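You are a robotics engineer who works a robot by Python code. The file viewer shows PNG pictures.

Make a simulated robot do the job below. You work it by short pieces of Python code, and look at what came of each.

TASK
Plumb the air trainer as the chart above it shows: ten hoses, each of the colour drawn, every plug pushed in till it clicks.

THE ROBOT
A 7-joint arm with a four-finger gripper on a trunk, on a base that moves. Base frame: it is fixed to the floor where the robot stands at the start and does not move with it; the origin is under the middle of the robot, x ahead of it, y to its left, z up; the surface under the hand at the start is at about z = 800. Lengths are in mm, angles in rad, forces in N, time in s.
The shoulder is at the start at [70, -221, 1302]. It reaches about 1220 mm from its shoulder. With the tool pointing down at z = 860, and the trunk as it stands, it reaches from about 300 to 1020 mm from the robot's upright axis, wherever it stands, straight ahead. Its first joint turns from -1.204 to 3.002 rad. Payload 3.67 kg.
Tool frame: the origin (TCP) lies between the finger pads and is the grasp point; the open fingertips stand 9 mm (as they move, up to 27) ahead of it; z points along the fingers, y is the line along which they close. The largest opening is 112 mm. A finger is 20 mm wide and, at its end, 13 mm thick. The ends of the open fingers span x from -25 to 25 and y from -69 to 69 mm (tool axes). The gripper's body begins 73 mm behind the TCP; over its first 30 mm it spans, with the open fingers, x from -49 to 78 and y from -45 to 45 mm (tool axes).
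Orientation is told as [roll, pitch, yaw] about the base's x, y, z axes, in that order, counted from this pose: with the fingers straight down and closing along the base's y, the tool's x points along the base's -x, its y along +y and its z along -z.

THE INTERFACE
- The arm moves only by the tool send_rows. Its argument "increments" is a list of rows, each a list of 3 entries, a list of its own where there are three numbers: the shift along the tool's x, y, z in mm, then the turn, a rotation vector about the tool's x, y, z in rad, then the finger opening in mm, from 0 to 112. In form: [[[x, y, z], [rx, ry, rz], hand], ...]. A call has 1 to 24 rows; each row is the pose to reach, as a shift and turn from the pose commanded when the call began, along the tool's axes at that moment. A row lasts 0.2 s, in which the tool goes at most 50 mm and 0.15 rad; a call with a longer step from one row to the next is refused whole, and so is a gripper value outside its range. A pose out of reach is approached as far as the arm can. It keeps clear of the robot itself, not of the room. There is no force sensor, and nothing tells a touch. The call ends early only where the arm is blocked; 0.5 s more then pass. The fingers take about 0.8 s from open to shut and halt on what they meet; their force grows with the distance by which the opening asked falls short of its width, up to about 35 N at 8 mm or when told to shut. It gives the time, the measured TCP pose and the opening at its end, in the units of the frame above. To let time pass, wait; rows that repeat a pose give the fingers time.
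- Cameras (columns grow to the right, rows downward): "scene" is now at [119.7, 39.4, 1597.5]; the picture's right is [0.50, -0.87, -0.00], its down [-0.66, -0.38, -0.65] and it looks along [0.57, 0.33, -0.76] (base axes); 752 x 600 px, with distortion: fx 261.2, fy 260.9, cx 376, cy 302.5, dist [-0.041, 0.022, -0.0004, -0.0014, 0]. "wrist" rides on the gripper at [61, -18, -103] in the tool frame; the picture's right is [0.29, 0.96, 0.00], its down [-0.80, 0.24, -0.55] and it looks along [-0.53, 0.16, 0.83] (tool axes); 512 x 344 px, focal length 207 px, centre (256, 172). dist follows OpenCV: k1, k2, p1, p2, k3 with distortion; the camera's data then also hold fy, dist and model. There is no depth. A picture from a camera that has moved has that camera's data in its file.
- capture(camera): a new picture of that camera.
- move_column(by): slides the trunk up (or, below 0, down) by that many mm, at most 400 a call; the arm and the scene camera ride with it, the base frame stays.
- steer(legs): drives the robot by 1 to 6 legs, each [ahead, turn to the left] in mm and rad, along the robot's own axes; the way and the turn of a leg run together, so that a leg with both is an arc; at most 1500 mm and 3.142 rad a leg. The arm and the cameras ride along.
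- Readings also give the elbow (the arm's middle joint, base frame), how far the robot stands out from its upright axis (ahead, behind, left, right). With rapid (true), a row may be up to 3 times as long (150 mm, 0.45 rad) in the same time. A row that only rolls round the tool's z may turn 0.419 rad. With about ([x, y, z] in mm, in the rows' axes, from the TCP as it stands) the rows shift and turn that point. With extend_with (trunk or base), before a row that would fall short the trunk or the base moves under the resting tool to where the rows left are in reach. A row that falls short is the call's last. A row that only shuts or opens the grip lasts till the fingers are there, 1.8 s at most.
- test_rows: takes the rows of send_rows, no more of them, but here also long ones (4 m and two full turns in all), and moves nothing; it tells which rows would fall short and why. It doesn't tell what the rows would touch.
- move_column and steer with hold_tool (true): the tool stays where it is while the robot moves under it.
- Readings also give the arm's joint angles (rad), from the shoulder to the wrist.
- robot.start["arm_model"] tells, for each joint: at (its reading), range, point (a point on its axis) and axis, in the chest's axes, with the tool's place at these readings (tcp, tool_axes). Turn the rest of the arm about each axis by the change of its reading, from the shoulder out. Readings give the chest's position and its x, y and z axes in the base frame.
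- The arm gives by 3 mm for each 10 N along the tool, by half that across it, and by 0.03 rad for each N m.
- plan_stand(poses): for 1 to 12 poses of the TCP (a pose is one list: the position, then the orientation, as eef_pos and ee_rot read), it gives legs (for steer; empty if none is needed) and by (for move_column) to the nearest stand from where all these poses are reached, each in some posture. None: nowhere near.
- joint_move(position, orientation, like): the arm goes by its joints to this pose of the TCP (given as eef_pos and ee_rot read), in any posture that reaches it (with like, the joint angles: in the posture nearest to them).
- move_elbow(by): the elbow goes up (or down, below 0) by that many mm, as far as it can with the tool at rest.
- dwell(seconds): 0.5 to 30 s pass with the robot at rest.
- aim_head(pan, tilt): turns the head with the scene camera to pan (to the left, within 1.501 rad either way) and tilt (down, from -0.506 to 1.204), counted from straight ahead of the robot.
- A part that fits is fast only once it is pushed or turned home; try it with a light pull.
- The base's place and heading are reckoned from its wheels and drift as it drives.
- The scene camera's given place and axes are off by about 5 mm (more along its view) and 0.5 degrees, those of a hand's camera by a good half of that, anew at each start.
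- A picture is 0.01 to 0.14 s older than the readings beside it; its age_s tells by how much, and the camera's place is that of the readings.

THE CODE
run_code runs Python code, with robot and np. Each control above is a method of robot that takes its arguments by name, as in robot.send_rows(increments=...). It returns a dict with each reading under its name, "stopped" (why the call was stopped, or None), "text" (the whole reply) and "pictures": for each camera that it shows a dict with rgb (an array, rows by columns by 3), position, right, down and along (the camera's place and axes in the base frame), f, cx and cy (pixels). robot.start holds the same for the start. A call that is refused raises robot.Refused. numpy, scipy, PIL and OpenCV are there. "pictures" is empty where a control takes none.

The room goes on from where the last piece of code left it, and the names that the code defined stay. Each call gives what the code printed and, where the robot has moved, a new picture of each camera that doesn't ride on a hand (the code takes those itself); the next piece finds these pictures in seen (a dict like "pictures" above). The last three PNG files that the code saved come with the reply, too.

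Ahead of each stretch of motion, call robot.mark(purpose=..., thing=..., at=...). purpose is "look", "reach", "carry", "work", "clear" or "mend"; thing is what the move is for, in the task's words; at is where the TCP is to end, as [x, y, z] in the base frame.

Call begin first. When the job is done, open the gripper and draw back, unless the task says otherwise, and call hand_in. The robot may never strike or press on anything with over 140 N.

Request:
begin()

```text
The code runs in /workdir/runs/start0.
time: 0.0
eef_pos: [632.5, -127.6, 1000.5]
ee_rot: [0.0, 0.0, 0.0]
finger_gap: 111.8
joint angles: [2.37, 0.098, 0.267, 2.066, -0.674, -0.415, 0.759]
elbow: [459.0, -262.7, 1646.3]
trunk travel left (down, up): [-750.0, 90.0]
robot x, y, heading: [1.4, -2.1, 0.002]
stands out: [702.0, 280.0, 300.0, 334.0]
chest position: [0.6, 0.2, 1302.9]
chest axes: [[1.0, 0.0, -0.0002], [0.0, 1.0, 0.0003], [0.0002, -0.0003, 1.0]]
head pan, tilt: [0.52, 0.859]
at 0 s; pictures: scene
```

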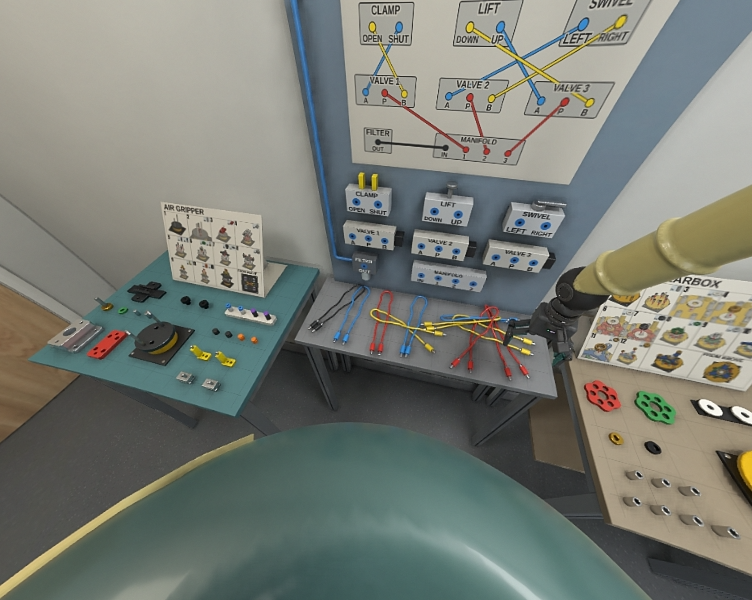

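```python
import cv2, json
from PIL import Image
s=robot.start
for k,v in s.items():
    if k!='pictures': print(k, v)
p=s['pictures']['scene']
print({k:v for k,v in p.items() if k!='rgb'})
im=p['rgb']
Image.fromarray(im).save('s0.png')
Image.fromarray(im[0:400,280:680]).resize((1200,1200),Image.LANCZOS).save('crop.png')
```

```text
stopped None
text time: 0.0
eef_pos: [632.5, -127.6, 1000.5]
ee_rot: [0.0, 0.0, 0.0]
finger_gap: 111.8
joint angles: [2.37, 0.098, 0.267, 2.066, -0.674, -0.415, 0.759]
elbow: [459.0, -262.7, 1646.3]
trunk travel left (down, up): [-750.0, 90.0]
robot x, y, heading: [1.4, -2.1, 0.002]
stands out: [702.0, 280.0, 300.0, 334.0]
chest position: [0.6, 0.2, 1302.9]
chest axes: [[1.0, 0.0, -0.0002], [0.0, 1.0, 0.0003], [0.0002, -0.0003, 1.0]]
head pan, tilt: [0.52, 0.859]
time 0.0
eef_pos [632.5, -127.6, 1000.5]
ee_rot [0.0, 0.0, 0.0]
finger_gap 111.8
joint angles [2.37, 0.098, 0.267, 2.066, -0.674, -0.415, 0.759]
elbow [459.0, -262.7, 1646.3]
trunk travel left (down, up) [-750.0, 90.0]
robot x, y, heading [1.4, -2.1, 0.002]
stands out [702.0, 280.0, 300.0, 334.0]
chest position [0.6, 0.2, 1302.9]
chest axes [[1.0, 0.0, -0.0002], [0.0, 1.0, 0.0003], [0.0002, -0.0003, 1.0]]
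head pan, tilt [0.52, 0.859]
arm_model {'at': [2.37033, 0.09704, 0.26756, 2.06717, -0.67335, -0.41539, 0.75887], 'range': [[-1.15192, 2.96706], [-0.40143, 2.56563], [-2.56563, 2.56563], [0.03491, 2.51327], [-2.86234, 2.86234], [-2.00713, 2.00713], [-3.00197, 3.00197]], 'point': [[69.8, -135.8, 0.1], [69.8, -221.1, 0.2], [178.0, -236.2, 111.5], [456.4, -261.8, 347.4], [536.1, -217.8, 218.5], [631.9, -127.3, -80.1], [632.0, -127.3, -135.1]], 'axis': [[0.0, -1.0, 0.0003], [0.7172, -0.0002, -0.6969], [0.6936, -0.0968, 0.7138], [-0.1244, 0.96, 0.251], [0.2935, 0.2773, -0.9149], [0.6883, -0.7254, 0.001], [0.0009, -0.0005, -1.0]], 'slides': [False, False, False, False, False, False, False], 'tcp': [632.1, -127.4, -301.6], 'tool_axes': [[-1.0, -0.0002, -0.0009], [-0.0002, 1.0, -0.0005], [0.0009, -0.0005, -1.0]]}
{'position': array([ 119.7,   39.4, 1597.5]), 'right': array([ 4.971e-01, -8.677e-01, -3.000e-04]), 'down': array([-0.6569, -0.3761, -0.6535]), 'along': array([ 0.5669,  0.3251, -0.757 ]), 'f': 261.2, 'cx': 376.0, 'cy': 302.5, 'fy': 260.9, 'dist': array([-0.041 ,  0.022 , -0.0004, -0.0014,  0.    ]), 'model': 'radial', 'age_s': 0.04}
at 0 s; pictures: s0.png, crop.png
```

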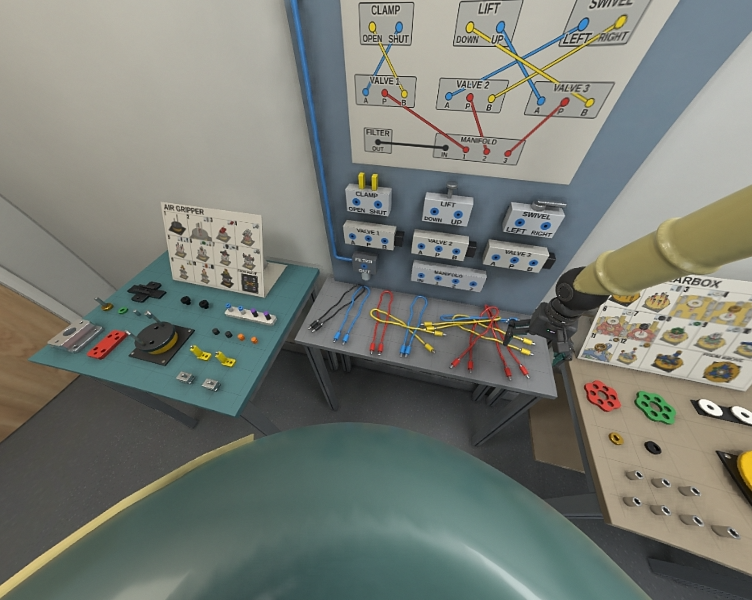

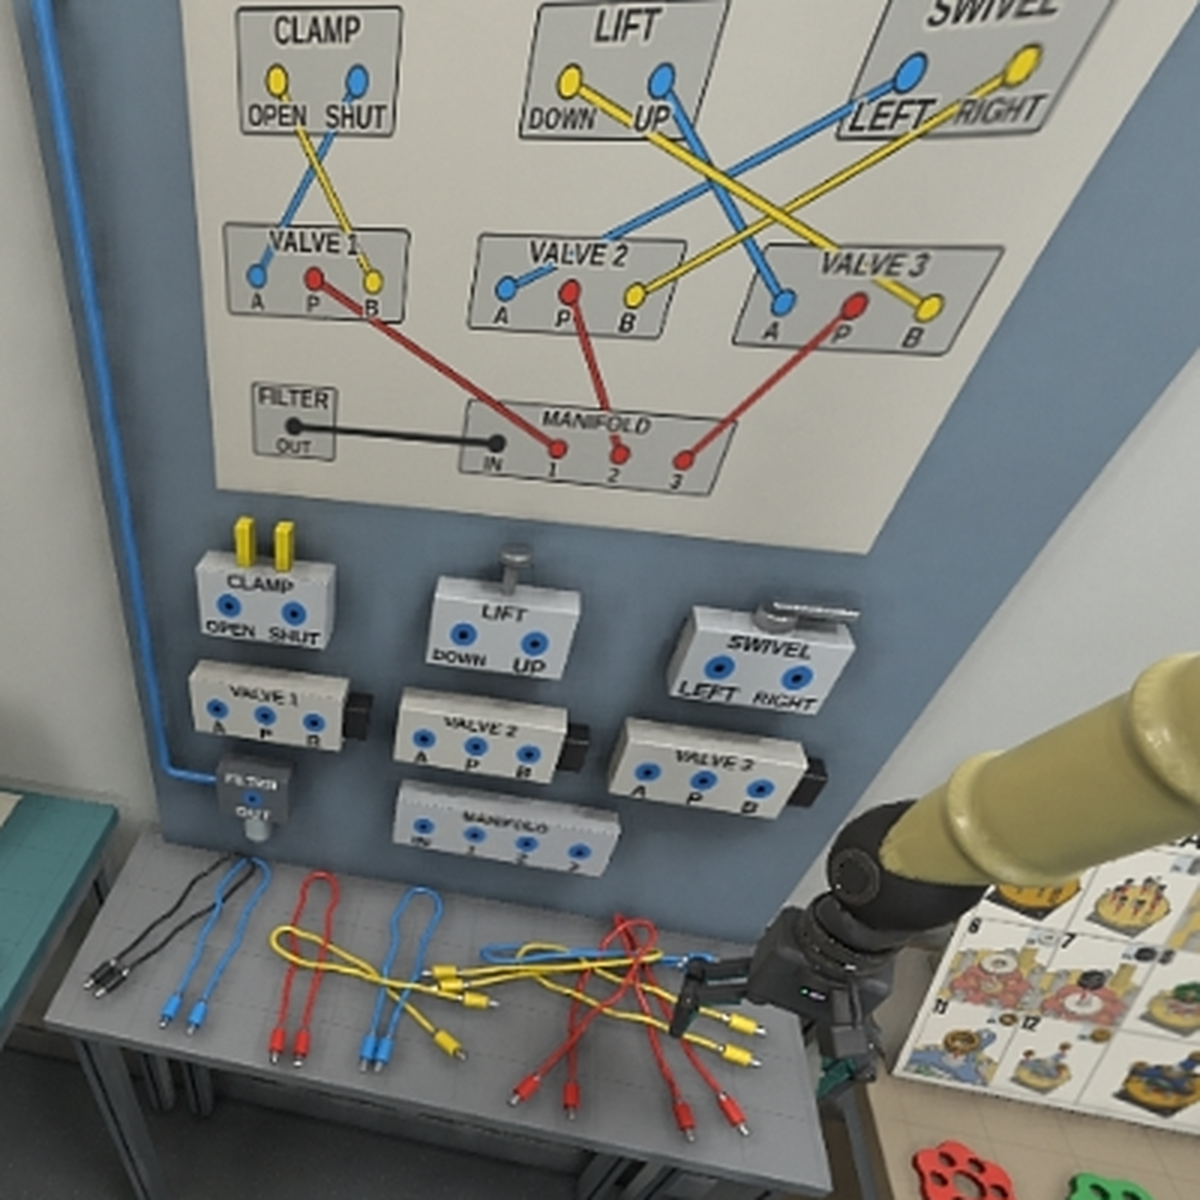

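```python
from scipy.spatial.transform import Rotation as Rot
np.set_printoptions(precision=2,suppress=True,linewidth=150)
def camK(p):
    K=np.array([[p['f'],0,p['cx']],[0,p.get('fy',p['f']),p['cy']],[0,0,1.]])
    d=np.array(p['dist']) if 'dist' in p and p['dist'] is not None else np.zeros(5)
    return K,d
def camR(p):
    R=np.array([p['right'],p['down'],p['along']],float).T
    U,_,Vt=np.linalg.svd(R); return U@Vt
def ray(p,uv):
    K,d=camK(p)
    n=cv2.undistortPointsIter(np.array(uv,float).reshape(-1,1,2),K,d,None,None,(3,50,1e-9)).reshape(-1,2)
    v=np.c_[n,np.ones(len(n))]@camR(p).T
    v/=np.linalg.norm(v,axis=1)[:,None]
    return v if np.ndim(uv)>1 else v[0]
def onplane(p,uv,n,d):
    v=ray(p,uv); o=np.array(p['position'],float); n=np.array(n,float)
    t=(d-o@n)/(v@n)
    return o+v*(t[...,None] if np.ndim(t) else t)
def onz(p,uv,z): return onplane(p,uv,[0,0,1],z)
def proj(p,X):
    K,d=camK(p); X=np.array(X,float)
    Xc=(X.reshape(-1,3)-p['position'])@camR(p)
    uv,_=cv2.projectPoints(Xc,np.zeros(3),np.zeros(3),K,d)
    uv=uv.reshape(-1,2)
    return uv if X.ndim>1 else uv[0]
def crop(im,x0,y0,x1,y1,s,name):
    Image.fromarray(im[y0:y1,x0:x1]).resize(((x1-x0)*s,(y1-y0)*s),Image.BICUBIC).save(name)
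p0=s['pictures']['scene']
for uv in [(295,340),(556,397),(328,277),(335,280),(535,309)]:
    print(uv,onz(p0,uv,800))
crop(im,285,260,575,410,5,'crop.png')
crop(im,330,165,580,305,5,'crop2.png')
w=robot.capture(camera='wrist')
print(w.keys())
pw=w['pictures']['wrist']; print({k:v for k,v in pw.items() if k!='rgb'})
Image.fromarray(pw['rgb']).resize((1024,688),Image.BICUBIC).save('w.png')
```

```text
(295, 340) [417.12 546.04 800.  ]
(556, 397) [ 657.81 -299.58  800.  ]
(328, 277) [740.86 639.51 800.  ]
(335, 280) [740.74 601.56 800.  ]
(535, 309) [1003.43 -188.15  800.  ]
dict_keys(['stopped', 'text', 'taken', 'pictures'])
{'position': array([ 571.4, -146.2, 1103.3]), 'right': array([-0.29,  0.96, -0.  ]), 'down': array([0.8 , 0.24, 0.55]), 'along': array([ 0.53,  0.16, -0.83]), 'f': 206.9, 'cx': 256.0, 'cy': 172.0, 'age_s': 0.027}
at 0 s; pictures: crop.png, crop2.png, w.png
```

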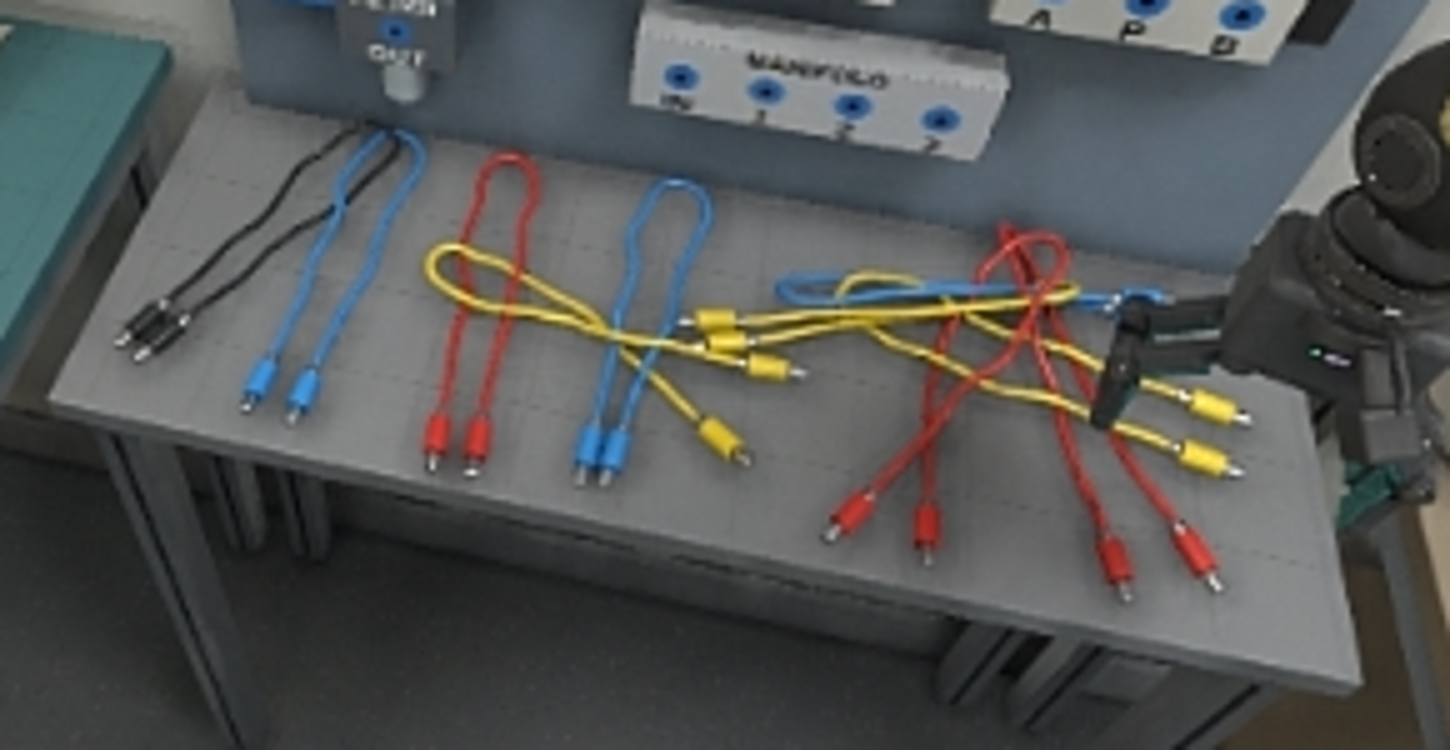

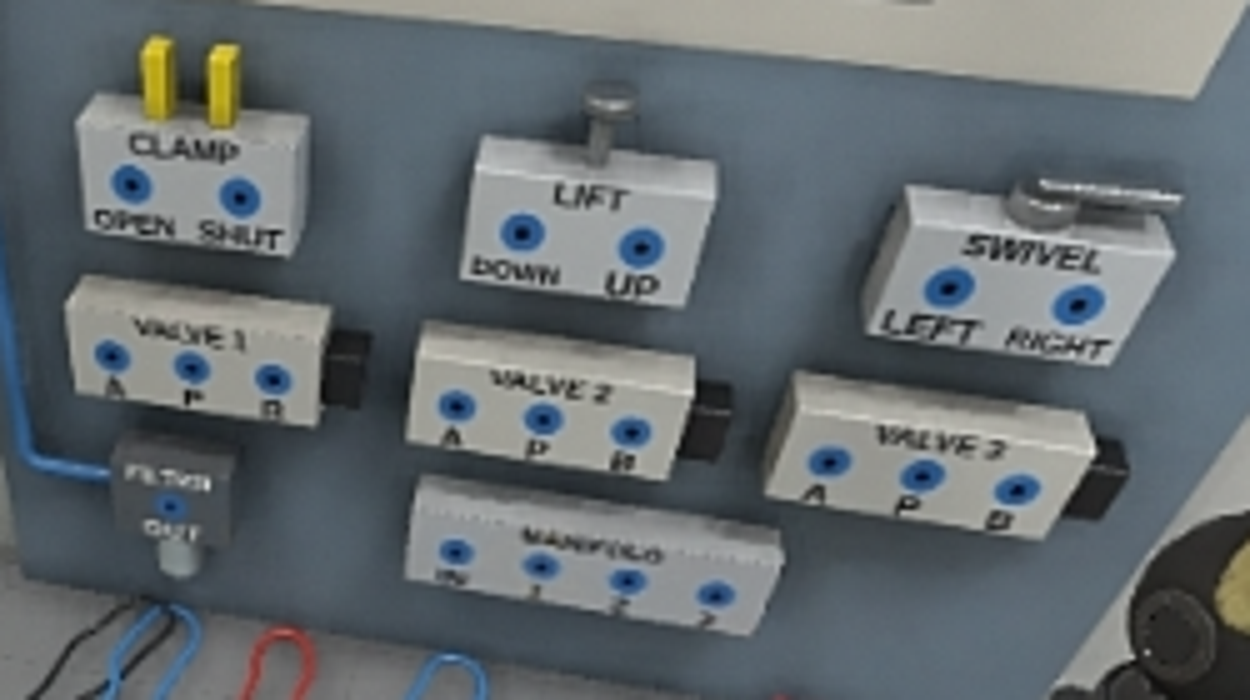

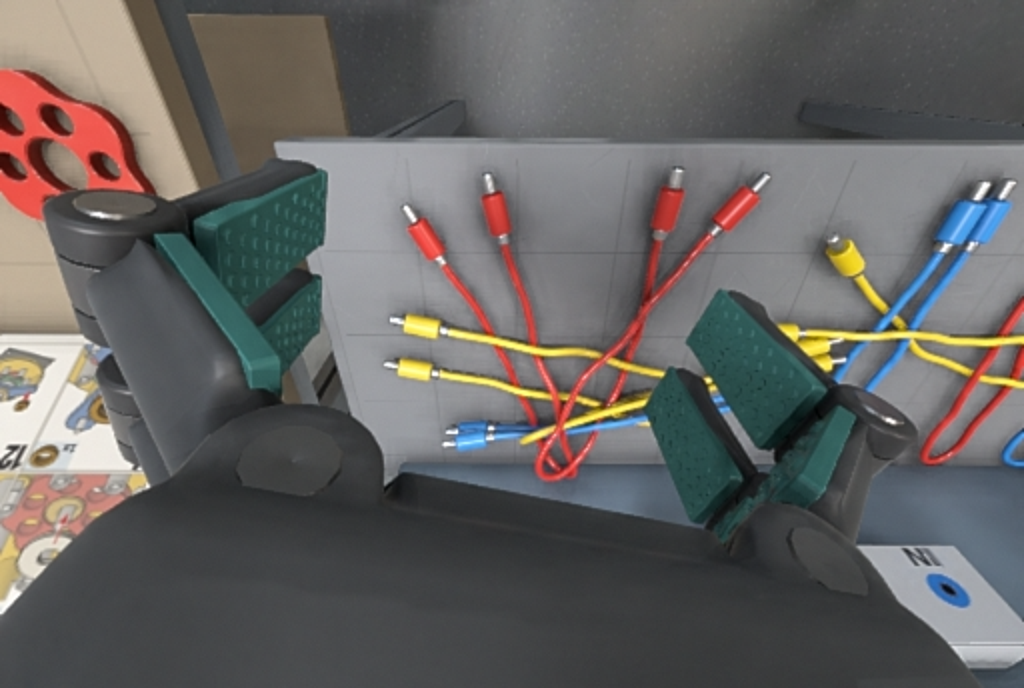

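```python
np.set_printoptions(precision=3,suppress=True,linewidth=150)
print({k:v for k,v in pw.items() if k!='rgb'})
c1=lambda x,y:(285+(x+.5)/5-.5,260+(y+.5)/5-.5)
c2=lambda x,y:(330+(x+.5)/5-.5,165+(y+.5)/5-.5)
cw=lambda x,y:((x+.5)/2-.5,(y+.5)/2-.5)
def tri(obs):
    A=np.zeros((3,3));b=np.zeros(3)
    for p,uv in obs:
        v=ray(p,uv);M=np.eye(3)-np.outer(v,v);A+=M;b+=M@p['position']
    X=np.linalg.solve(A,b)
    return X,[np.round(proj(p,X)-uv,1) for p,uv in obs]
print('corner',tri([(p0,c1(1360,683)),(pw,cw(276,143))]))
print('IN',tri([(p0,c1(681,76)),(pw,cw(949,590))]))
for a,b in [((1195,553),(425,240)),((1114,560),(495,213)),((927,524),(668,210)),((853,512),(737,209)),((722,441),(846,257))]:
    print('plug',tri([(p0,c1(*a)),(pw,cw(*b))]))
A=onz(p0,c1(50,399),800);B=onz(p0,c1(1360,683),800);print(A,B,np.arctan2(B[0]-A[0],A[1]-B[1]))
A=onz(p0,c1(250,104),800);B=onz(p0,c1(1230,275),800);print(A,B,np.arctan2(B[0]-A[0],A[1]-B[1]))
crop(pw['rgb'],180,70,420,260,5,'w.png')
crop(im,490,270,600,380,8,'crop.png')
```

```text
{'position': array([ 571.4, -146.2, 1103.3]), 'right': array([-0.287,  0.958, -0.001]), 'down': array([0.797, 0.24 , 0.554]), 'along': array([ 0.531,  0.159, -0.832]), 'f': 206.9, 'cx': 256.0, 'cy': 172.0, 'age_s': 0.027}
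corner (array([ 656.523, -291.709,  803.43 ]), [array([-2.8, -0.5]), array([-6.3, -0.8])])
IN (array([781.889, 239.208, 959.021]), [array([-0.8,  1.5]), array([-0.2,  4.4])])
plug (array([ 673.922, -177.999,  842.543]), [array([-1.1, -1.2]), array([-2.6, -2.5])])
plug (array([ 646.667, -137.025,  836.902]), [array([-0.5, -0.7]), array([-1.1, -1.5])])
plug (array([615.508, -27.661, 830.454]), [array([-0. , -0.1]), array([-0.1, -0.1])])
plug (array([602.442,  17.162, 826.721]), [array([-0. , -0.1]), array([-0. , -0.2])])
plug (array([610.402, 112.507, 824.552]), [array([0. , 0.2]), array([0.1, 0.5])])
[418.351 549.011 800.   ] [ 661.487 -300.969  800.   ] 0.2786092341250952
[737.846 601.612 800.   ] [ 964.281 -177.017  800.   ] 0.28300652982083235
at 0 s; pictures: w.png, crop.png
```

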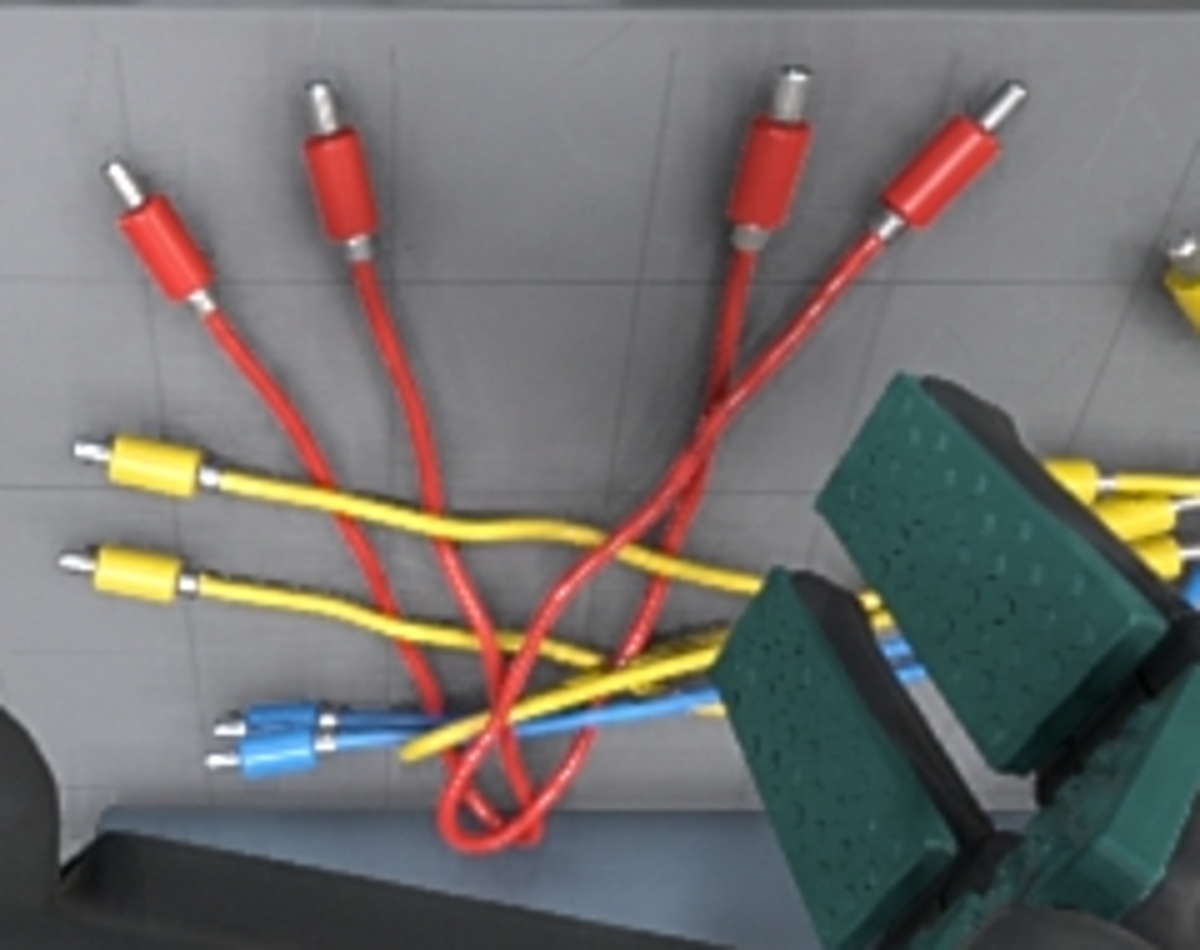

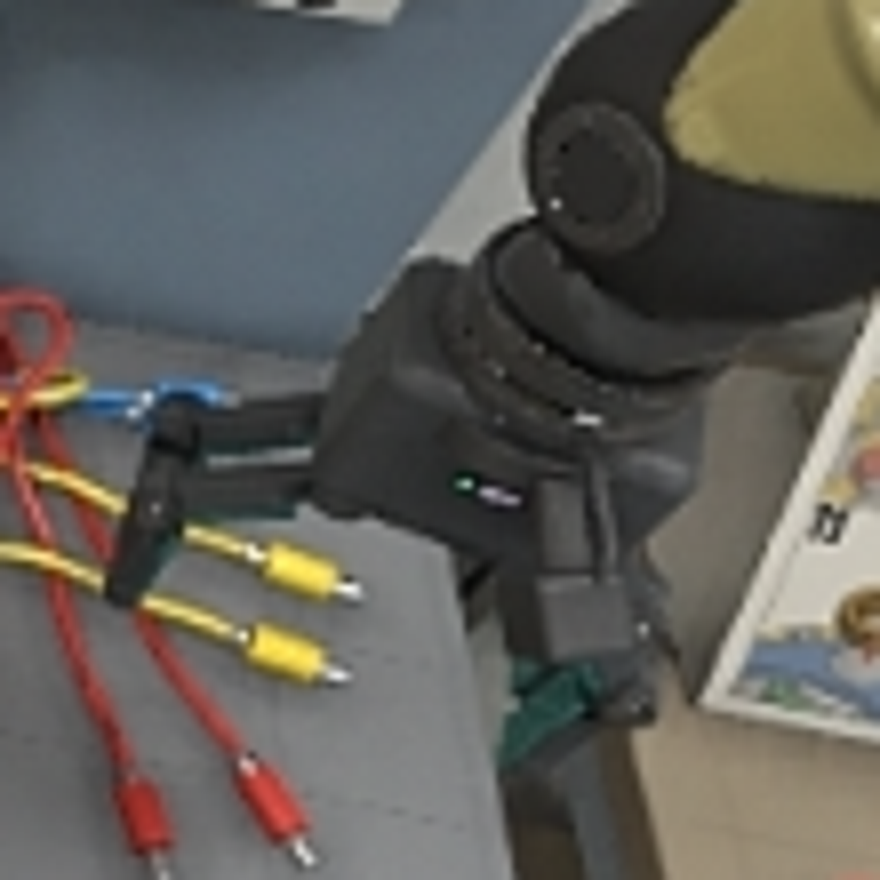

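```python
PSI=0.281
def setframe(psi):
    global PSI,N,L,U,RB
    PSI=psi;N=np.array([np.cos(psi),np.sin(psi),0]);L=np.array([-np.sin(psi),np.cos(psi),0]);U=np.array([0,0,1.]);RB=np.array([N,L,U]).T
setframe(PSI)
toB=lambda X:np.array(X,float)@RB
frB=lambda X:np.array(X,float)@RB.T
print(toB(A),toB(B))
nb=(toB(A)[0]+toB(B)[0])/2
for name,back,front in [('lift',(716,160),(714,199)),('liftL',(483,136),(474,172)),('swivel',(907,186),(893,222)),('v2',(696,356),(692,395)),('v2L',(424,321),(416,356)),('v3',(798,371),(786,407)),('v1',(334,308),(325,338)),('man',(783,532),(781,565)),('clamp',(309,115),(297,145))]:
    b=onplane(p0,c2(*back),N,nb); f=onz(p0,c2(*front),b[2]); print(name,toB(b),toB(f))
ports_px={'C_OPEN':(131,184),'C_SHUT':(240,198),'L_DOWN':(522,232),'L_UP':(641,247),'S_LEFT':(949,287),'S_RIGHT':(1079,304),
'1A':(112,356),'1P':(191,368),'1B':(273,380),'2A':(456,406),'2P':(543,419),'2B':(631,432),'3A':(829,462),'3P':(922,476),'3B':(1017,490),
'F':(170,506),'IN':(456,552),'M1':(541,566),'M2':(627,581),'M3':(716,595)}
for k,v in ports_px.items(): print(k,toB(onplane(p0,c2(*v),N,nb-42)))
for k,v in {'lift top':(714,199),'lift bot':(682,306),'v2 top':(692,395),'v2 bot':(668,479),'man top':(781,565),'man bot':(751,634)}.items(): print(k,toB(onplane(p0,c2(*v),N,nb-40)))
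print('wrist IN',toB(onplane(pw,cw(949,590),N,nb-42)))
print('wrist board foot',toB(onz(pw,cw(420,463),800)),toB(onz(pw,cw(1000,467),800)))
print('wrist front edge',toB(onz(pw,cw(276,143),800)),toB(onz(pw,cw(1000,143),800)))
c3=lambda x,y:(180+(x+.5)/5-.5,70+(y+.5)/5-.5)
for q in [(793,68),(783,120),(755,225),(747,250),(755,120),(810,124),(776,95),(808,95)]: print(q,toB(onz(pw,c3(*q),809)))
for q in [(75,450),(112,457),(197,473),(220,478),(157,441),(152,491)]: print(q,toB(onz(pw,c3(*q),809)))
crop(pw['rgb'],400,250,512,344,9,'w.png')
```

```text
[875.744 373.4   800.   ] [ 877.371 -437.485  800.   ]
lift [ 876.557  -94.832 1239.691] [ 831.08   -93.516 1239.691]
liftL [ 876.557   37.228 1237.394] [ 832.459   37.396 1237.394]
swivel [ 876.557 -199.578 1238.221] [ 833.642 -188.214 1238.221]
v2 [ 876.557 -116.642 1111.47 ] [ 833.772 -114.465 1111.47 ]
v2L [ 876.557   57.952 1109.003] [ 836.269   57.369 1109.003]
v3 [ 876.557 -180.038 1111.19 ] [ 836.087 -171.13  1111.19 ]
v1 [ 876.557  118.142 1109.422] [ 841.188  117.375 1109.422]
man [ 876.557 -210.629  981.131] [ 841.51  -208.099  981.131]
clamp [ 876.557  140.61  1237.884] [ 838.219  139.909 1237.884]
C_OPEN [ 834.557  240.286 1203.233]
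C_SHUT [ 834.557  172.582 1202.825]
L_DOWN [ 834.557    5.345 1203.879]
L_UP [ 834.557  -62.244 1204.179]
S_LEFT [ 834.557 -230.268 1204.714]
S_RIGHT [ 834.557 -298.319 1204.915]
1A [ 834.557  261.429 1076.315]
1P [ 834.557  205.983 1075.838]
1B [ 834.557  149.538 1075.792]
2A [ 834.557   27.443 1076.573]
2P [ 834.557  -28.975 1076.562]
2B [ 834.557  -85.036 1076.741]
3A [ 834.557 -207.994 1076.783]
3P [ 834.557 -264.239 1076.937]
3B [ 834.557 -320.633 1077.326]
F [834.557 225.363 949.409]
IN [834.557  11.248 950.232]
M1 [834.557 -49.88  950.271]
M2 [ 834.557 -110.884  949.573]
M3 [ 834.557 -172.688  950.33 ]
lift top [ 836.557  -94.279 1236.912]
lift bot [ 836.557  -93.851 1169.391]
v2 top [ 836.557 -114.934 1109.558]
v2 bot [ 836.557 -116.64  1042.681]
man top [ 836.557 -206.626  985.397]
man bot [ 836.557 -206.619  916.811]
wrist IN [834.557  36.142 944.713]
wrist board foot [ 866.711 -396.146  800.   ] [865.717 238.535 800.   ]
wrist front edge [ 551.217 -456.14   800.   ] [546.037  25.027 800.   ]
(793, 68) [ 561.533 -189.435  809.   ]
(783, 120) [ 574.787 -189.102  809.   ]
(755, 225) [ 603.86  -190.623  809.   ]
(747, 250) [ 611.282 -191.401  809.   ]
(755, 120) [ 574.87  -196.738  809.   ]
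(810, 124) [ 575.754 -181.487  809.   ]
(776, 95) [ 568.362 -192.444  809.   ]
(808, 95) [ 568.269 -183.827  809.   ]
(75, 450) [ 681.18  -398.345  809.   ]
(112, 457) [ 683.719 -386.534  809.   ]
(197, 473) [ 689.604 -359.006  809.   ]
(220, 478) [ 691.48  -351.483  809.   ]
(157, 441) [ 677.472 -371.001  809.   ]
(152, 491) [ 696.901 -374.821  809.   ]
at 0 s; pictures: w.png
```

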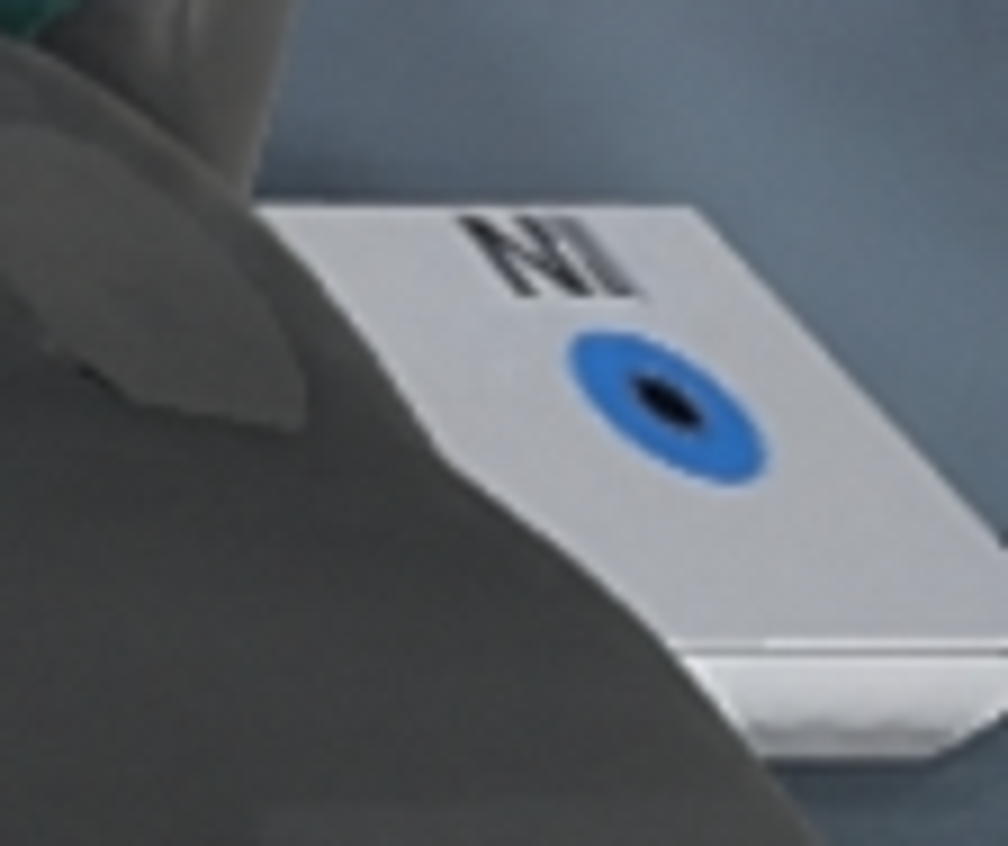

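```python
pl={'k1':((121,343),(165,305)),'k2':((141,357),(186,319)),'b1a':((246,408),(273,356)),'b1b':((292,418),(313,364)),
'r1a':((433,467),(441,410)),'r1b':((471,473),(483,412)),'b2a':((581,481),(594,422)),'b2b':((605,483),(620,425)),
'y1a':((750,463),(700,420)),'y1b':((803,374),(741,363)),'y2a':((680,321),(740,321)),'y2b':((690,347),(753,340)),
'r2a':((828,538),(870,490)),'r2b':((926,562),(928,497)),'r3a':((1126,597),(1105,531)),'r3b':((1218,589),(1180,526)),
'y3a':((1243,472),(1175,447)),'y3b':((1250,421),(1185,397)),'b3':((1185,298),(1115,301))}
for k,(t,r) in pl.items():
    T=toB(onz(p0,c1(*t),808));R_=toB(onz(p0,c1(*r),808));d=T-R_
    print(k,T[:2].round(),R_[:2].round(),np.linalg.norm(d).round(),np.degrees(np.arctan2(d[1],d[0])).round())
R0=np.diag([-1.,1,-1])
def Rof(rpy): return Rot.from_euler('xyz',rpy).as_matrix()@R0
def rpyof(R): return Rot.from_matrix(R@R0.T).as_euler('xyz')
def overlay(p,box,s,segs,name):
    x0,y0,x1,y1=box
    I=np.array(Image.fromarray(p['rgb'][y0:y1,x0:x1]).resize(((x1-x0)*s,(y1-y0)*s),Image.BICUBIC))
    for P,col in segs:
        uv=(proj(p,np.array(P,float).reshape(-1,3))-[x0,y0]+.5)*s-.5
        if len(uv)==1: cv2.circle(I,tuple(int(round(a)) for a in uv[0]),3,col,-1)
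        else: cv2.polylines(I,[np.round(uv*16).astype(np.int32)],False,col,1,cv2.LINE_AA,4)
    if name: Image.fromarray(I).save(name)
    return I
P=np.array(s['eef_pos']);R=Rof(s['ee_rot'])
rect=lambda x0,x1,y,z:P+np.array([[x0,-y,z],[x1,-y,z],[x1,y,z],[x0,y,z],[x0,-y,z]])@R.T
overlay(p0,(490,260,610,380),9,[(rect(-49,49,45,-73),(255,0,0)),(rect(-49,49,45,-103),(0,255,0)),(rect(-49,49,45,-133),(0,255,255)),(rect(-25,25,56,9),(255,255,0)),(P+np.array([[0,0,0],[0,0,-222]])@R.T,(255,0,255))],'crop.png')
```

```text
k1 [608. 377.] [648. 359.] 45.0 156.0
k2 [599. 358.] [640. 339.] 45.0 154.0
b1a [576. 269.] [623. 265.] 47.0 175.0
b1b [576. 234.] [624. 234.] 47.0 180.0
r1a [562. 128.] [608. 134.] 46.0 -173.0
r1b [563. 102.] [613. 105.] 50.0 -177.0
b2a [575.  28.] [623.  27.] 48.0 179.0
b2b [577.  11.] [625.   9.] 48.0 177.0
y1a [616. -83.] [642. -45.] 46.0 -125.0
y1b [ 699. -114.] [698. -69.] 45.0 -89.0
y2a [725. -20.] [736. -64.] 45.0 104.0
y2b [703. -31.] [721. -75.] 48.0 111.0
r2a [ 571. -139.] [ 614. -165.] 50.0 149.0
r2b [ 569. -203.] [ 618. -204.] 49.0 179.0
r3a [ 573. -330.] [ 619. -320.] 47.0 -168.0
r3b [ 593. -389.] [ 635. -370.] 46.0 -155.0
y3a [ 688. -418.] [ 698. -373.] 45.0 -103.0
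y3b [ 733. -429.] [ 743. -385.] 45.0 -104.0
b3 [ 838. -396.] [ 822. -342.] 56.0 -74.0
at 0 s; pictures: crop.png
```

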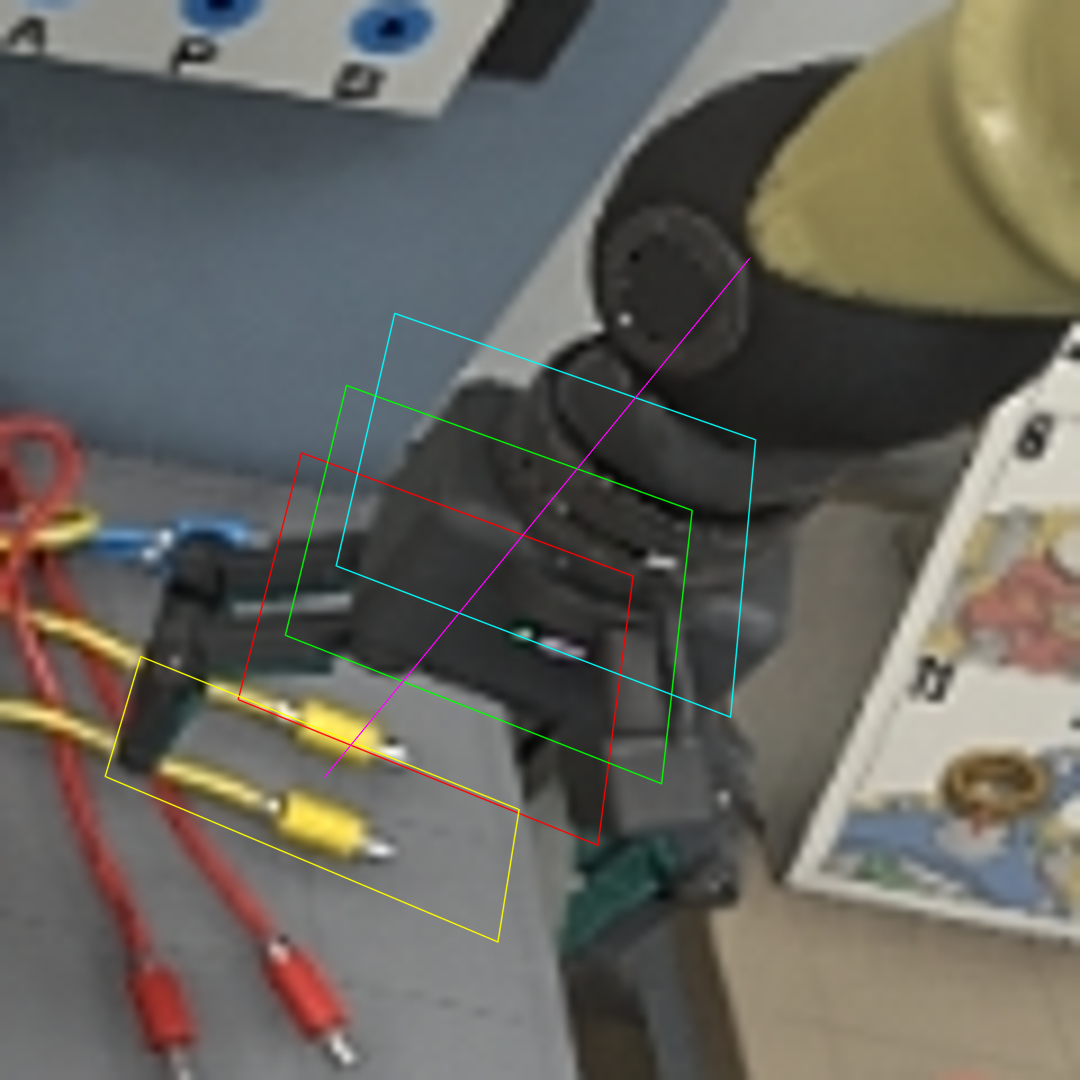

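```python
from scipy.interpolate import PchipInterpolator
import pickle
D=np.pi/180
def Rq(q):  # q=(n,l,z,yaw,tilt,roll) degrees
    return (Rot.from_euler('z',PSI+q[3]*D)*Rot.from_euler('x',q[5]*D)*Rot.from_euler('y',-q[4]*D)).as_matrix()@R0
def qof(pos,R,yaw_near=0):
    a=Rot.from_matrix(R@R0.T).as_euler('ZXY')/D
    y=a[0]-PSI/D; y+=360*round((yaw_near-y)/360)
    return np.r_[toB(pos),y,-a[2],a[1]]
class S: pass
S.r=s; S.q=qof(s['eef_pos'],Rof(s['ee_rot'])); S.g=112.; S.log=[]; S.pics=[]
def meas(): return qof(S.r['eef_pos'],Rof(S.r['ee_rot']),S.q[3])
def plan(wps,v=42,w=0.135,ease=2,nmin=1):
    W=np.array([np.r_[S.q,S.g]]+[list(x) for x in wps],float)
    def cost(a,b): 
        return max(np.linalg.norm(a[:3]-b[:3])/v,Rot.from_matrix(Rq(a).T@Rq(b)).magnitude()/w if abs(a[3]-b[3])<170 else abs(a[3]-b[3])*D/w,abs(a[6]-b[6])/40,1e-3)
    t=np.r_[0,np.cumsum([cost(W[i],W[i+1]) for i in range(len(W)-1)])]
    f=PchipInterpolator(t,W) if len(W)>2 else (lambda x:np.array([np.interp(x,t,W[:,j]) for j in range(7)]).T)
    tt=np.linspace(0,t[-1],400);X=f(tt)
    c=np.r_[0,np.cumsum([max(cost(X[i],X[i+1]),1e-3) for i in range(399)])]
    n=max(nmin,1)
    while True:
        sp=np.minimum(1,np.minimum(np.arange(1,n+1),np.arange(n,0,-1))/(ease+1.))
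        if sp.sum()>=c[-1]-0.45: break
        n+=1
    if sp.sum()<c[-1]*0.93 and (c[-1]*sp.max()/sp.sum())>1.07:
        n+=1; sp=np.minimum(1,np.minimum(np.arange(1,n+1),np.arange(n,0,-1))/(ease+1.))
    return f(np.interp(np.cumsum(sp)/sp.sum()*c[-1],c,tt))
def mkrows(Q,q0):
    P0=frB(q0[:3]);Ra=Rq(q0)
    return [[(Ra.T@(frB(q[:3])-P0)).round(3).tolist(),Rot.from_matrix(Ra.T@Rq(q)).as_rotvec().round(5).tolist(),float(np.clip(round(q[6],1),0,112))] for q in Q]
def status():
    m=meas();print('t',S.r['time'],'meas',m.round(1),'err',(m-S.q).round(1),'gap',S.r['finger_gap'],'J',np.round(S.r['joint angles'],2),'elb',toB(S.r['elbow']).round(),S.r['stopped'] or '')
def send(Q,quiet=False):
    Q=np.array(Q,float);k=int(np.ceil(len(Q)/24))
    for part in np.array_split(Q,k):
        r=robot.send_rows(increments=mkrows(part,S.q)); S.r=r; S.q=part[-1,:6].copy(); S.g=part[-1,6]
        S.log.append((S.q.copy(),meas(),r['finger_gap'],r['time']))
        if r['stopped']:
            print('STOPPED',r['text']); S.q=meas(); return False
    if not quiet: status()
    return True
def test(wps,**k):
    Q=plan(wps,**k); idx=np.unique(np.linspace(0,len(Q)-1,min(len(Q),24)).round().astype(int))
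    r=robot.test_rows(increments=mkrows(Q[idx],S.q)); print(len(Q),'rows;',r['text'])
def go(wps,**k): return send(plan(wps,**k))
def mark(purpose,thing,q): robot.mark(purpose=purpose,thing=thing,at=frB(q[:3]).round(1).tolist())
def wpic(name='w.png',sc=2):
    p=robot.capture(camera='wrist')['pictures']['wrist']
    p['tcp']=np.array(S.r['eef_pos'],float);p['R']=Rof(S.r['ee_rot']);p['gap']=S.r['finger_gap'];p['q']=meas();p['id']=len(S.pics);S.pics.append(p)
    if name: Image.fromarray(p['rgb']).resize((512*sc,344*sc),Image.BICUBIC).save(name)
    print('pic',p['id'])
    return p
def spic():
    return robot.capture(camera='scene')['pictures']['scene']
pw=wpic(None)
print(S.q)
test([(600,-40,1000,35,0,0,80),(625,330,960,130,5,0,45),(625,360,840,155,7,0,35)])
wp=[(600,-40,1000,35,0,0,112)]
mark('reach','black hose plug',(625,360,835))
go(wp)
p1=wpic()
```

```text
pic 0
[ 572.307 -297.998 1000.5    -16.1     -0.       0.   ]
24 rows; would fall short: row 22, 23, 24 (row 22: joint 2 at its end (1 is at the shoulder); short by 28.0 mm and 0.087 rad; no clear posture reaches the last pose from here; it does with the tool turned by [0.262, -0.035, -0.035] rad about the base axes; with extend_with the robot looks for a place from which the rows are in reach)
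t 2.2 meas [ 599.8  -40.4 1000.7   35.    -0.1    0.1] err [-0.2 -0.4  0.7  0.  -0.1  0.1] gap 111.8 J [ 2.27 -0.12  0.66  1.93 -0.83 -0.58  0.39] elb [ 425. -263. 1610.] 
pic 1
at 2 s; pictures: scene, w.png
```

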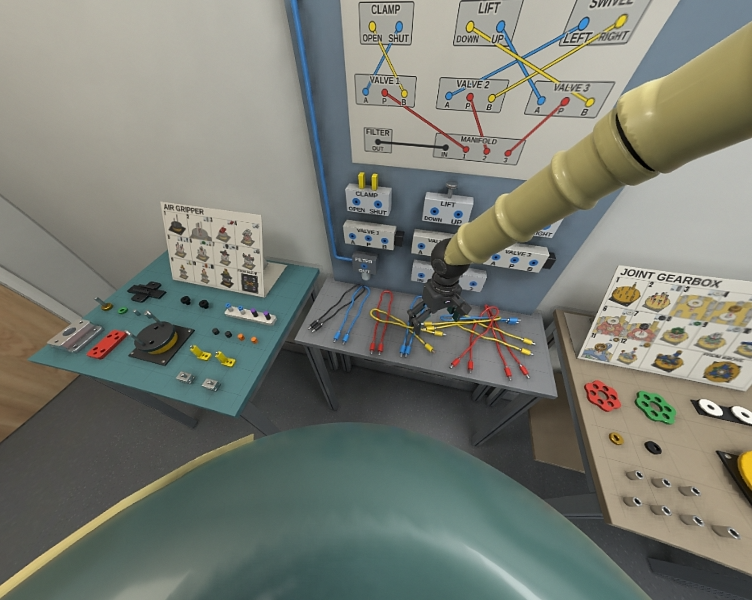

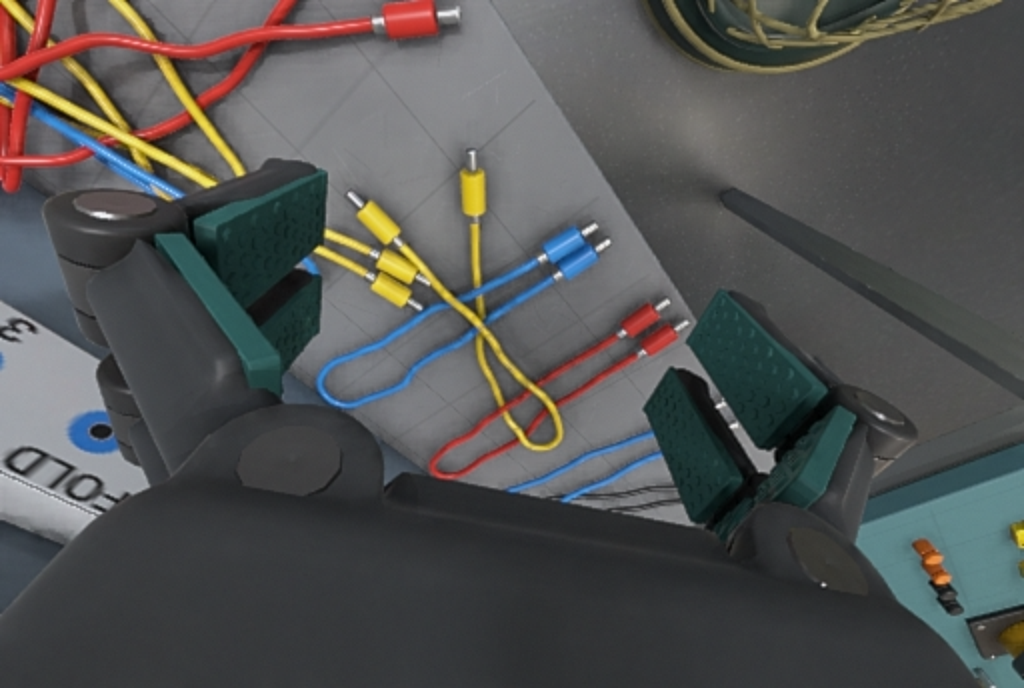

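```python
am=s['arm_model'];AT=np.array(am['at']);RNG=np.array(am['range']);PT=np.array(am['point']);AX=np.array(am['axis']);AX/=np.linalg.norm(AX,axis=1)[:,None]
TCP0=np.array(am['tcp']);RT0=np.array(am['tool_axes']).T
def rodr(a,t):
    K=np.array([[0,-a[2],a[1]],[a[2],0,-a[0]],[-a[1],a[0],0]]);return np.eye(3)+np.sin(t)*K+(1-np.cos(t))*K@K
def fk(j):
    R=np.eye(3);t=np.zeros(3);pts=[];axs=[]
    for i in range(7):
        pts.append(R@PT[i]+t);axs.append(R@AX[i])
        Ri=rodr(AX[i],j[i]-AT[i]);t=R@(PT[i]-Ri@PT[i])+t;R=R@Ri
    return R@TCP0+t,R@RT0,np.array(pts),np.array(axs)
def ik(P,R,j0,it=60):
    j=np.array(j0,float);mid=RNG.mean(1);half=(RNG[:,1]-RNG[:,0])/2
    for _ in range(it):
        p,r,pts,axs=fk(j);e=np.r_[(P-p)/300,Rot.from_matrix(R@r.T).as_rotvec()]
        J=np.vstack([np.cross(axs,p-pts).T/300,axs.T]);Ji=J.T@np.linalg.inv(J@J.T+1e-3*np.eye(6))
        u=(j-mid)/half
        dj=Ji@e+(np.eye(7)-Ji@J)@(-0.3*u**5)
        dj*=min(1,0.3/np.abs(dj).max());j=np.clip(j+dj,RNG[:,0],RNG[:,1])
    p,r,pts,_=fk(j)
    return j,np.linalg.norm(P-p),np.minimum(j-RNG[:,0],RNG[:,1]-j),pts
poses=[(620,385,830,155,7,0),(620,385,830,0,7,0),(590,-390,830,180,7,0),(720,-420,830,-100,7,0),(600,0,830,180,7,0),(790,240,968,0,7,0),(790,275,1095,0,7,0),(790,255,1222,0,7,0),(790,-310,1095,0,7,0),(790,-290,1222,0,7,0),(790,-160,968,0,7,0)]
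for (dn,dl,h,dz) in [(0,0,0,0),(0,0,0.2,0),(0,0,0.35,0),(0,0,0.5,0),(80,20,0.3,0),(80,20,0.3,60),(120,40,0.35,60)]:
    Rc=Rot.from_euler('z',PSI+h).as_matrix();C=frB([dn,dl,1303+dz]);out=[]
    for q in poses:
        j0=AT.copy();j0[6]=0.7-q[3]*D
        j,e,m,pts=ik(Rc.T@(frB(q[:3])-C),Rc.T@Rq(q),j0)
        out.append('%d:%.2f%s'%(m.argmin()+1,m.min(),'!' if e>3 else ''))
    print((dn,dl,h,dz),out)
print(robot.plan_stand(poses=[list(frB(q[:3]))+list(rpyof(Rq(q))) for q in poses])['text'])
```

```text
(0, 0, 0, 0) ['2:0.18', '2:0.16', '4:0.57', '2:0.58', '4:0.64', '2:0.35', '2:0.31', '2:0.35', '1:0.62', '1:0.59', '2:0.70']
(0, 0, 0.2, 0) ['2:0.37', '2:0.34', '4:0.49', '4:0.74', '4:0.53', '2:0.51', '2:0.50', '2:0.55', '1:0.41', '1:0.25', '4:0.67']
(0, 0, 0.35, 0) ['2:0.48', '2:0.44', '4:0.45', '4:0.69', '4:0.45', '2:0.59', '2:0.62', '2:0.69', '1:0.36', '1:0.27', '4:0.59']
(0, 0, 0.5, 0) ['2:0.56', '2:0.47', '1:0.41', '4:0.65', '4:0.38', '2:0.62', '2:0.70', '1:0.62', '1:0.36', '2:0.41', '4:0.52']
(80, 20, 0.3, 0) ['2:0.46', '2:0.42', '4:0.33', '4:0.54', '4:0.30', '2:0.57', '2:0.62', '1:0.71', '1:0.29', '1:0.22', '4:0.42']
(80, 20, 0.3, 60) ['2:0.45', '2:0.42', '4:0.40', '4:0.61', '2:0.28', '2:0.54', '2:0.59', '2:0.69', '1:0.37', '1:0.23', '4:0.45']
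(120, 40, 0.35, 60) ['2:0.48', '2:0.45', '4:0.35', '4:0.54', '2:0.25', '2:0.50', '2:0.62', '4:0.62', '1:0.31', '1:0.25', '4:0.34']
legs: [[0.0, -1.571], [-150.0, 0.0], [0.0, 1.571]]
by: 0.0
at 2 s; pictures: scene
```

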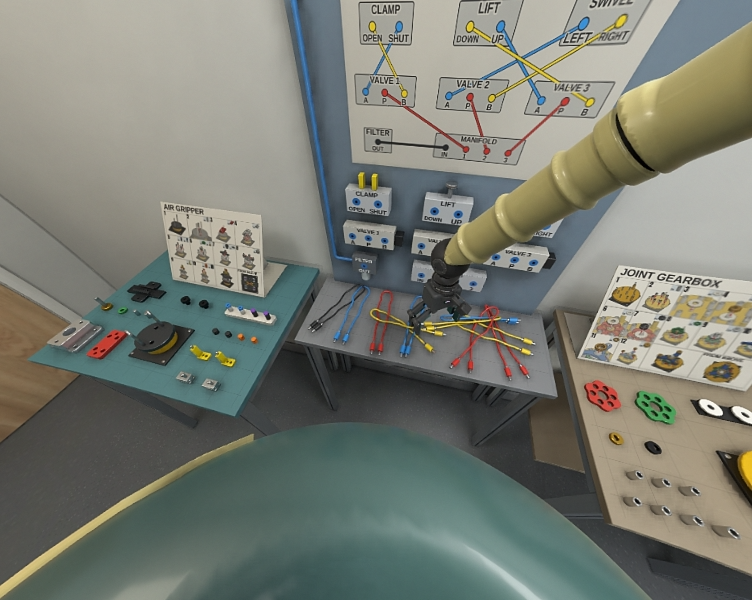

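```python
for uv in [(236,416),(608,524),(568,362),(556,310)]:
    X=onz(p0,uv,800);print(X.round(),np.linalg.norm(X[:2]).round())
assert min(np.linalg.norm(onz(p0,uv,800)[:2]) for uv in [(236,416),(608,524)])>480
robot.mark(purpose='reach',thing='black hose plug',at=frB((625,360,835)).round(1).tolist())
r=robot.steer(legs=[[0,0.53]]);print(r['text'])
r=robot.aim_head(pan=-0.25,tilt=0.45);print(r['text'])
S.r=r;S.q=meas();status()
p2=wpic()
```

```text
[125. 520. 800.] 535.0
[ 391. -433.  800.] 584.0
[ 810. -323.  800.] 872.0
[1040. -263.  800.] 1073.0
time: 4.2
eef_pos: [437.1, 410.8, 1000.8]
ee_rot: [0.004, 0.0, 1.429]
finger_gap: 111.8
joint angles: [2.272, -0.122, 0.66, 1.934, -0.831, -0.581, 0.391]
elbow: [483.0, 127.6, 1612.1]
trunk travel left (down, up): [-749.0, 91.0]
robot x, y, heading: [0.1, -1.9, 0.54]
stands out: [660.0, 280.0, 300.0, 300.0]
chest position: [-0.3, 0.2, 1301.9]
chest axes: [[0.858, 0.5137, -0.0001], [-0.5137, 0.858, 0.0007], [0.0004, -0.0005, 1.0]]
head pan, tilt: [0.52, 0.859]
time: 5.7
eef_pos: [437.3, 410.9, 1000.6]
ee_rot: [0.001, 0.001, 1.429]
finger_gap: 111.8
joint angles: [2.272, -0.122, 0.66, 1.934, -0.831, -0.579, 0.391]
elbow: [482.0, 131.5, 1610.1]
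trunk travel left (down, up): [-749.0, 91.0]
robot x, y, heading: [0.1, -1.9, 0.538]
stands out: [660.0, 280.0, 300.0, 300.0]
chest position: [-0.5, 0.9, 1301.9]
chest axes: [[0.8586, 0.5127, -0.0002], [-0.5127, 0.8586, 0.0001], [0.0002, 0.0, 1.0]]
head pan, tilt: [-0.25, 0.45]
t 5.7 meas [ 534.1  273.5 1000.6   65.8   -0.1    0.1] err [0. 0. 0. 0. 0. 0.] gap 111.8 J [ 2.27 -0.12  0.66  1.93 -0.83 -0.58  0.39] elb [ 500.   -7. 1610.] 
pic 2
at 6 s; pictures: scene, w.png
```

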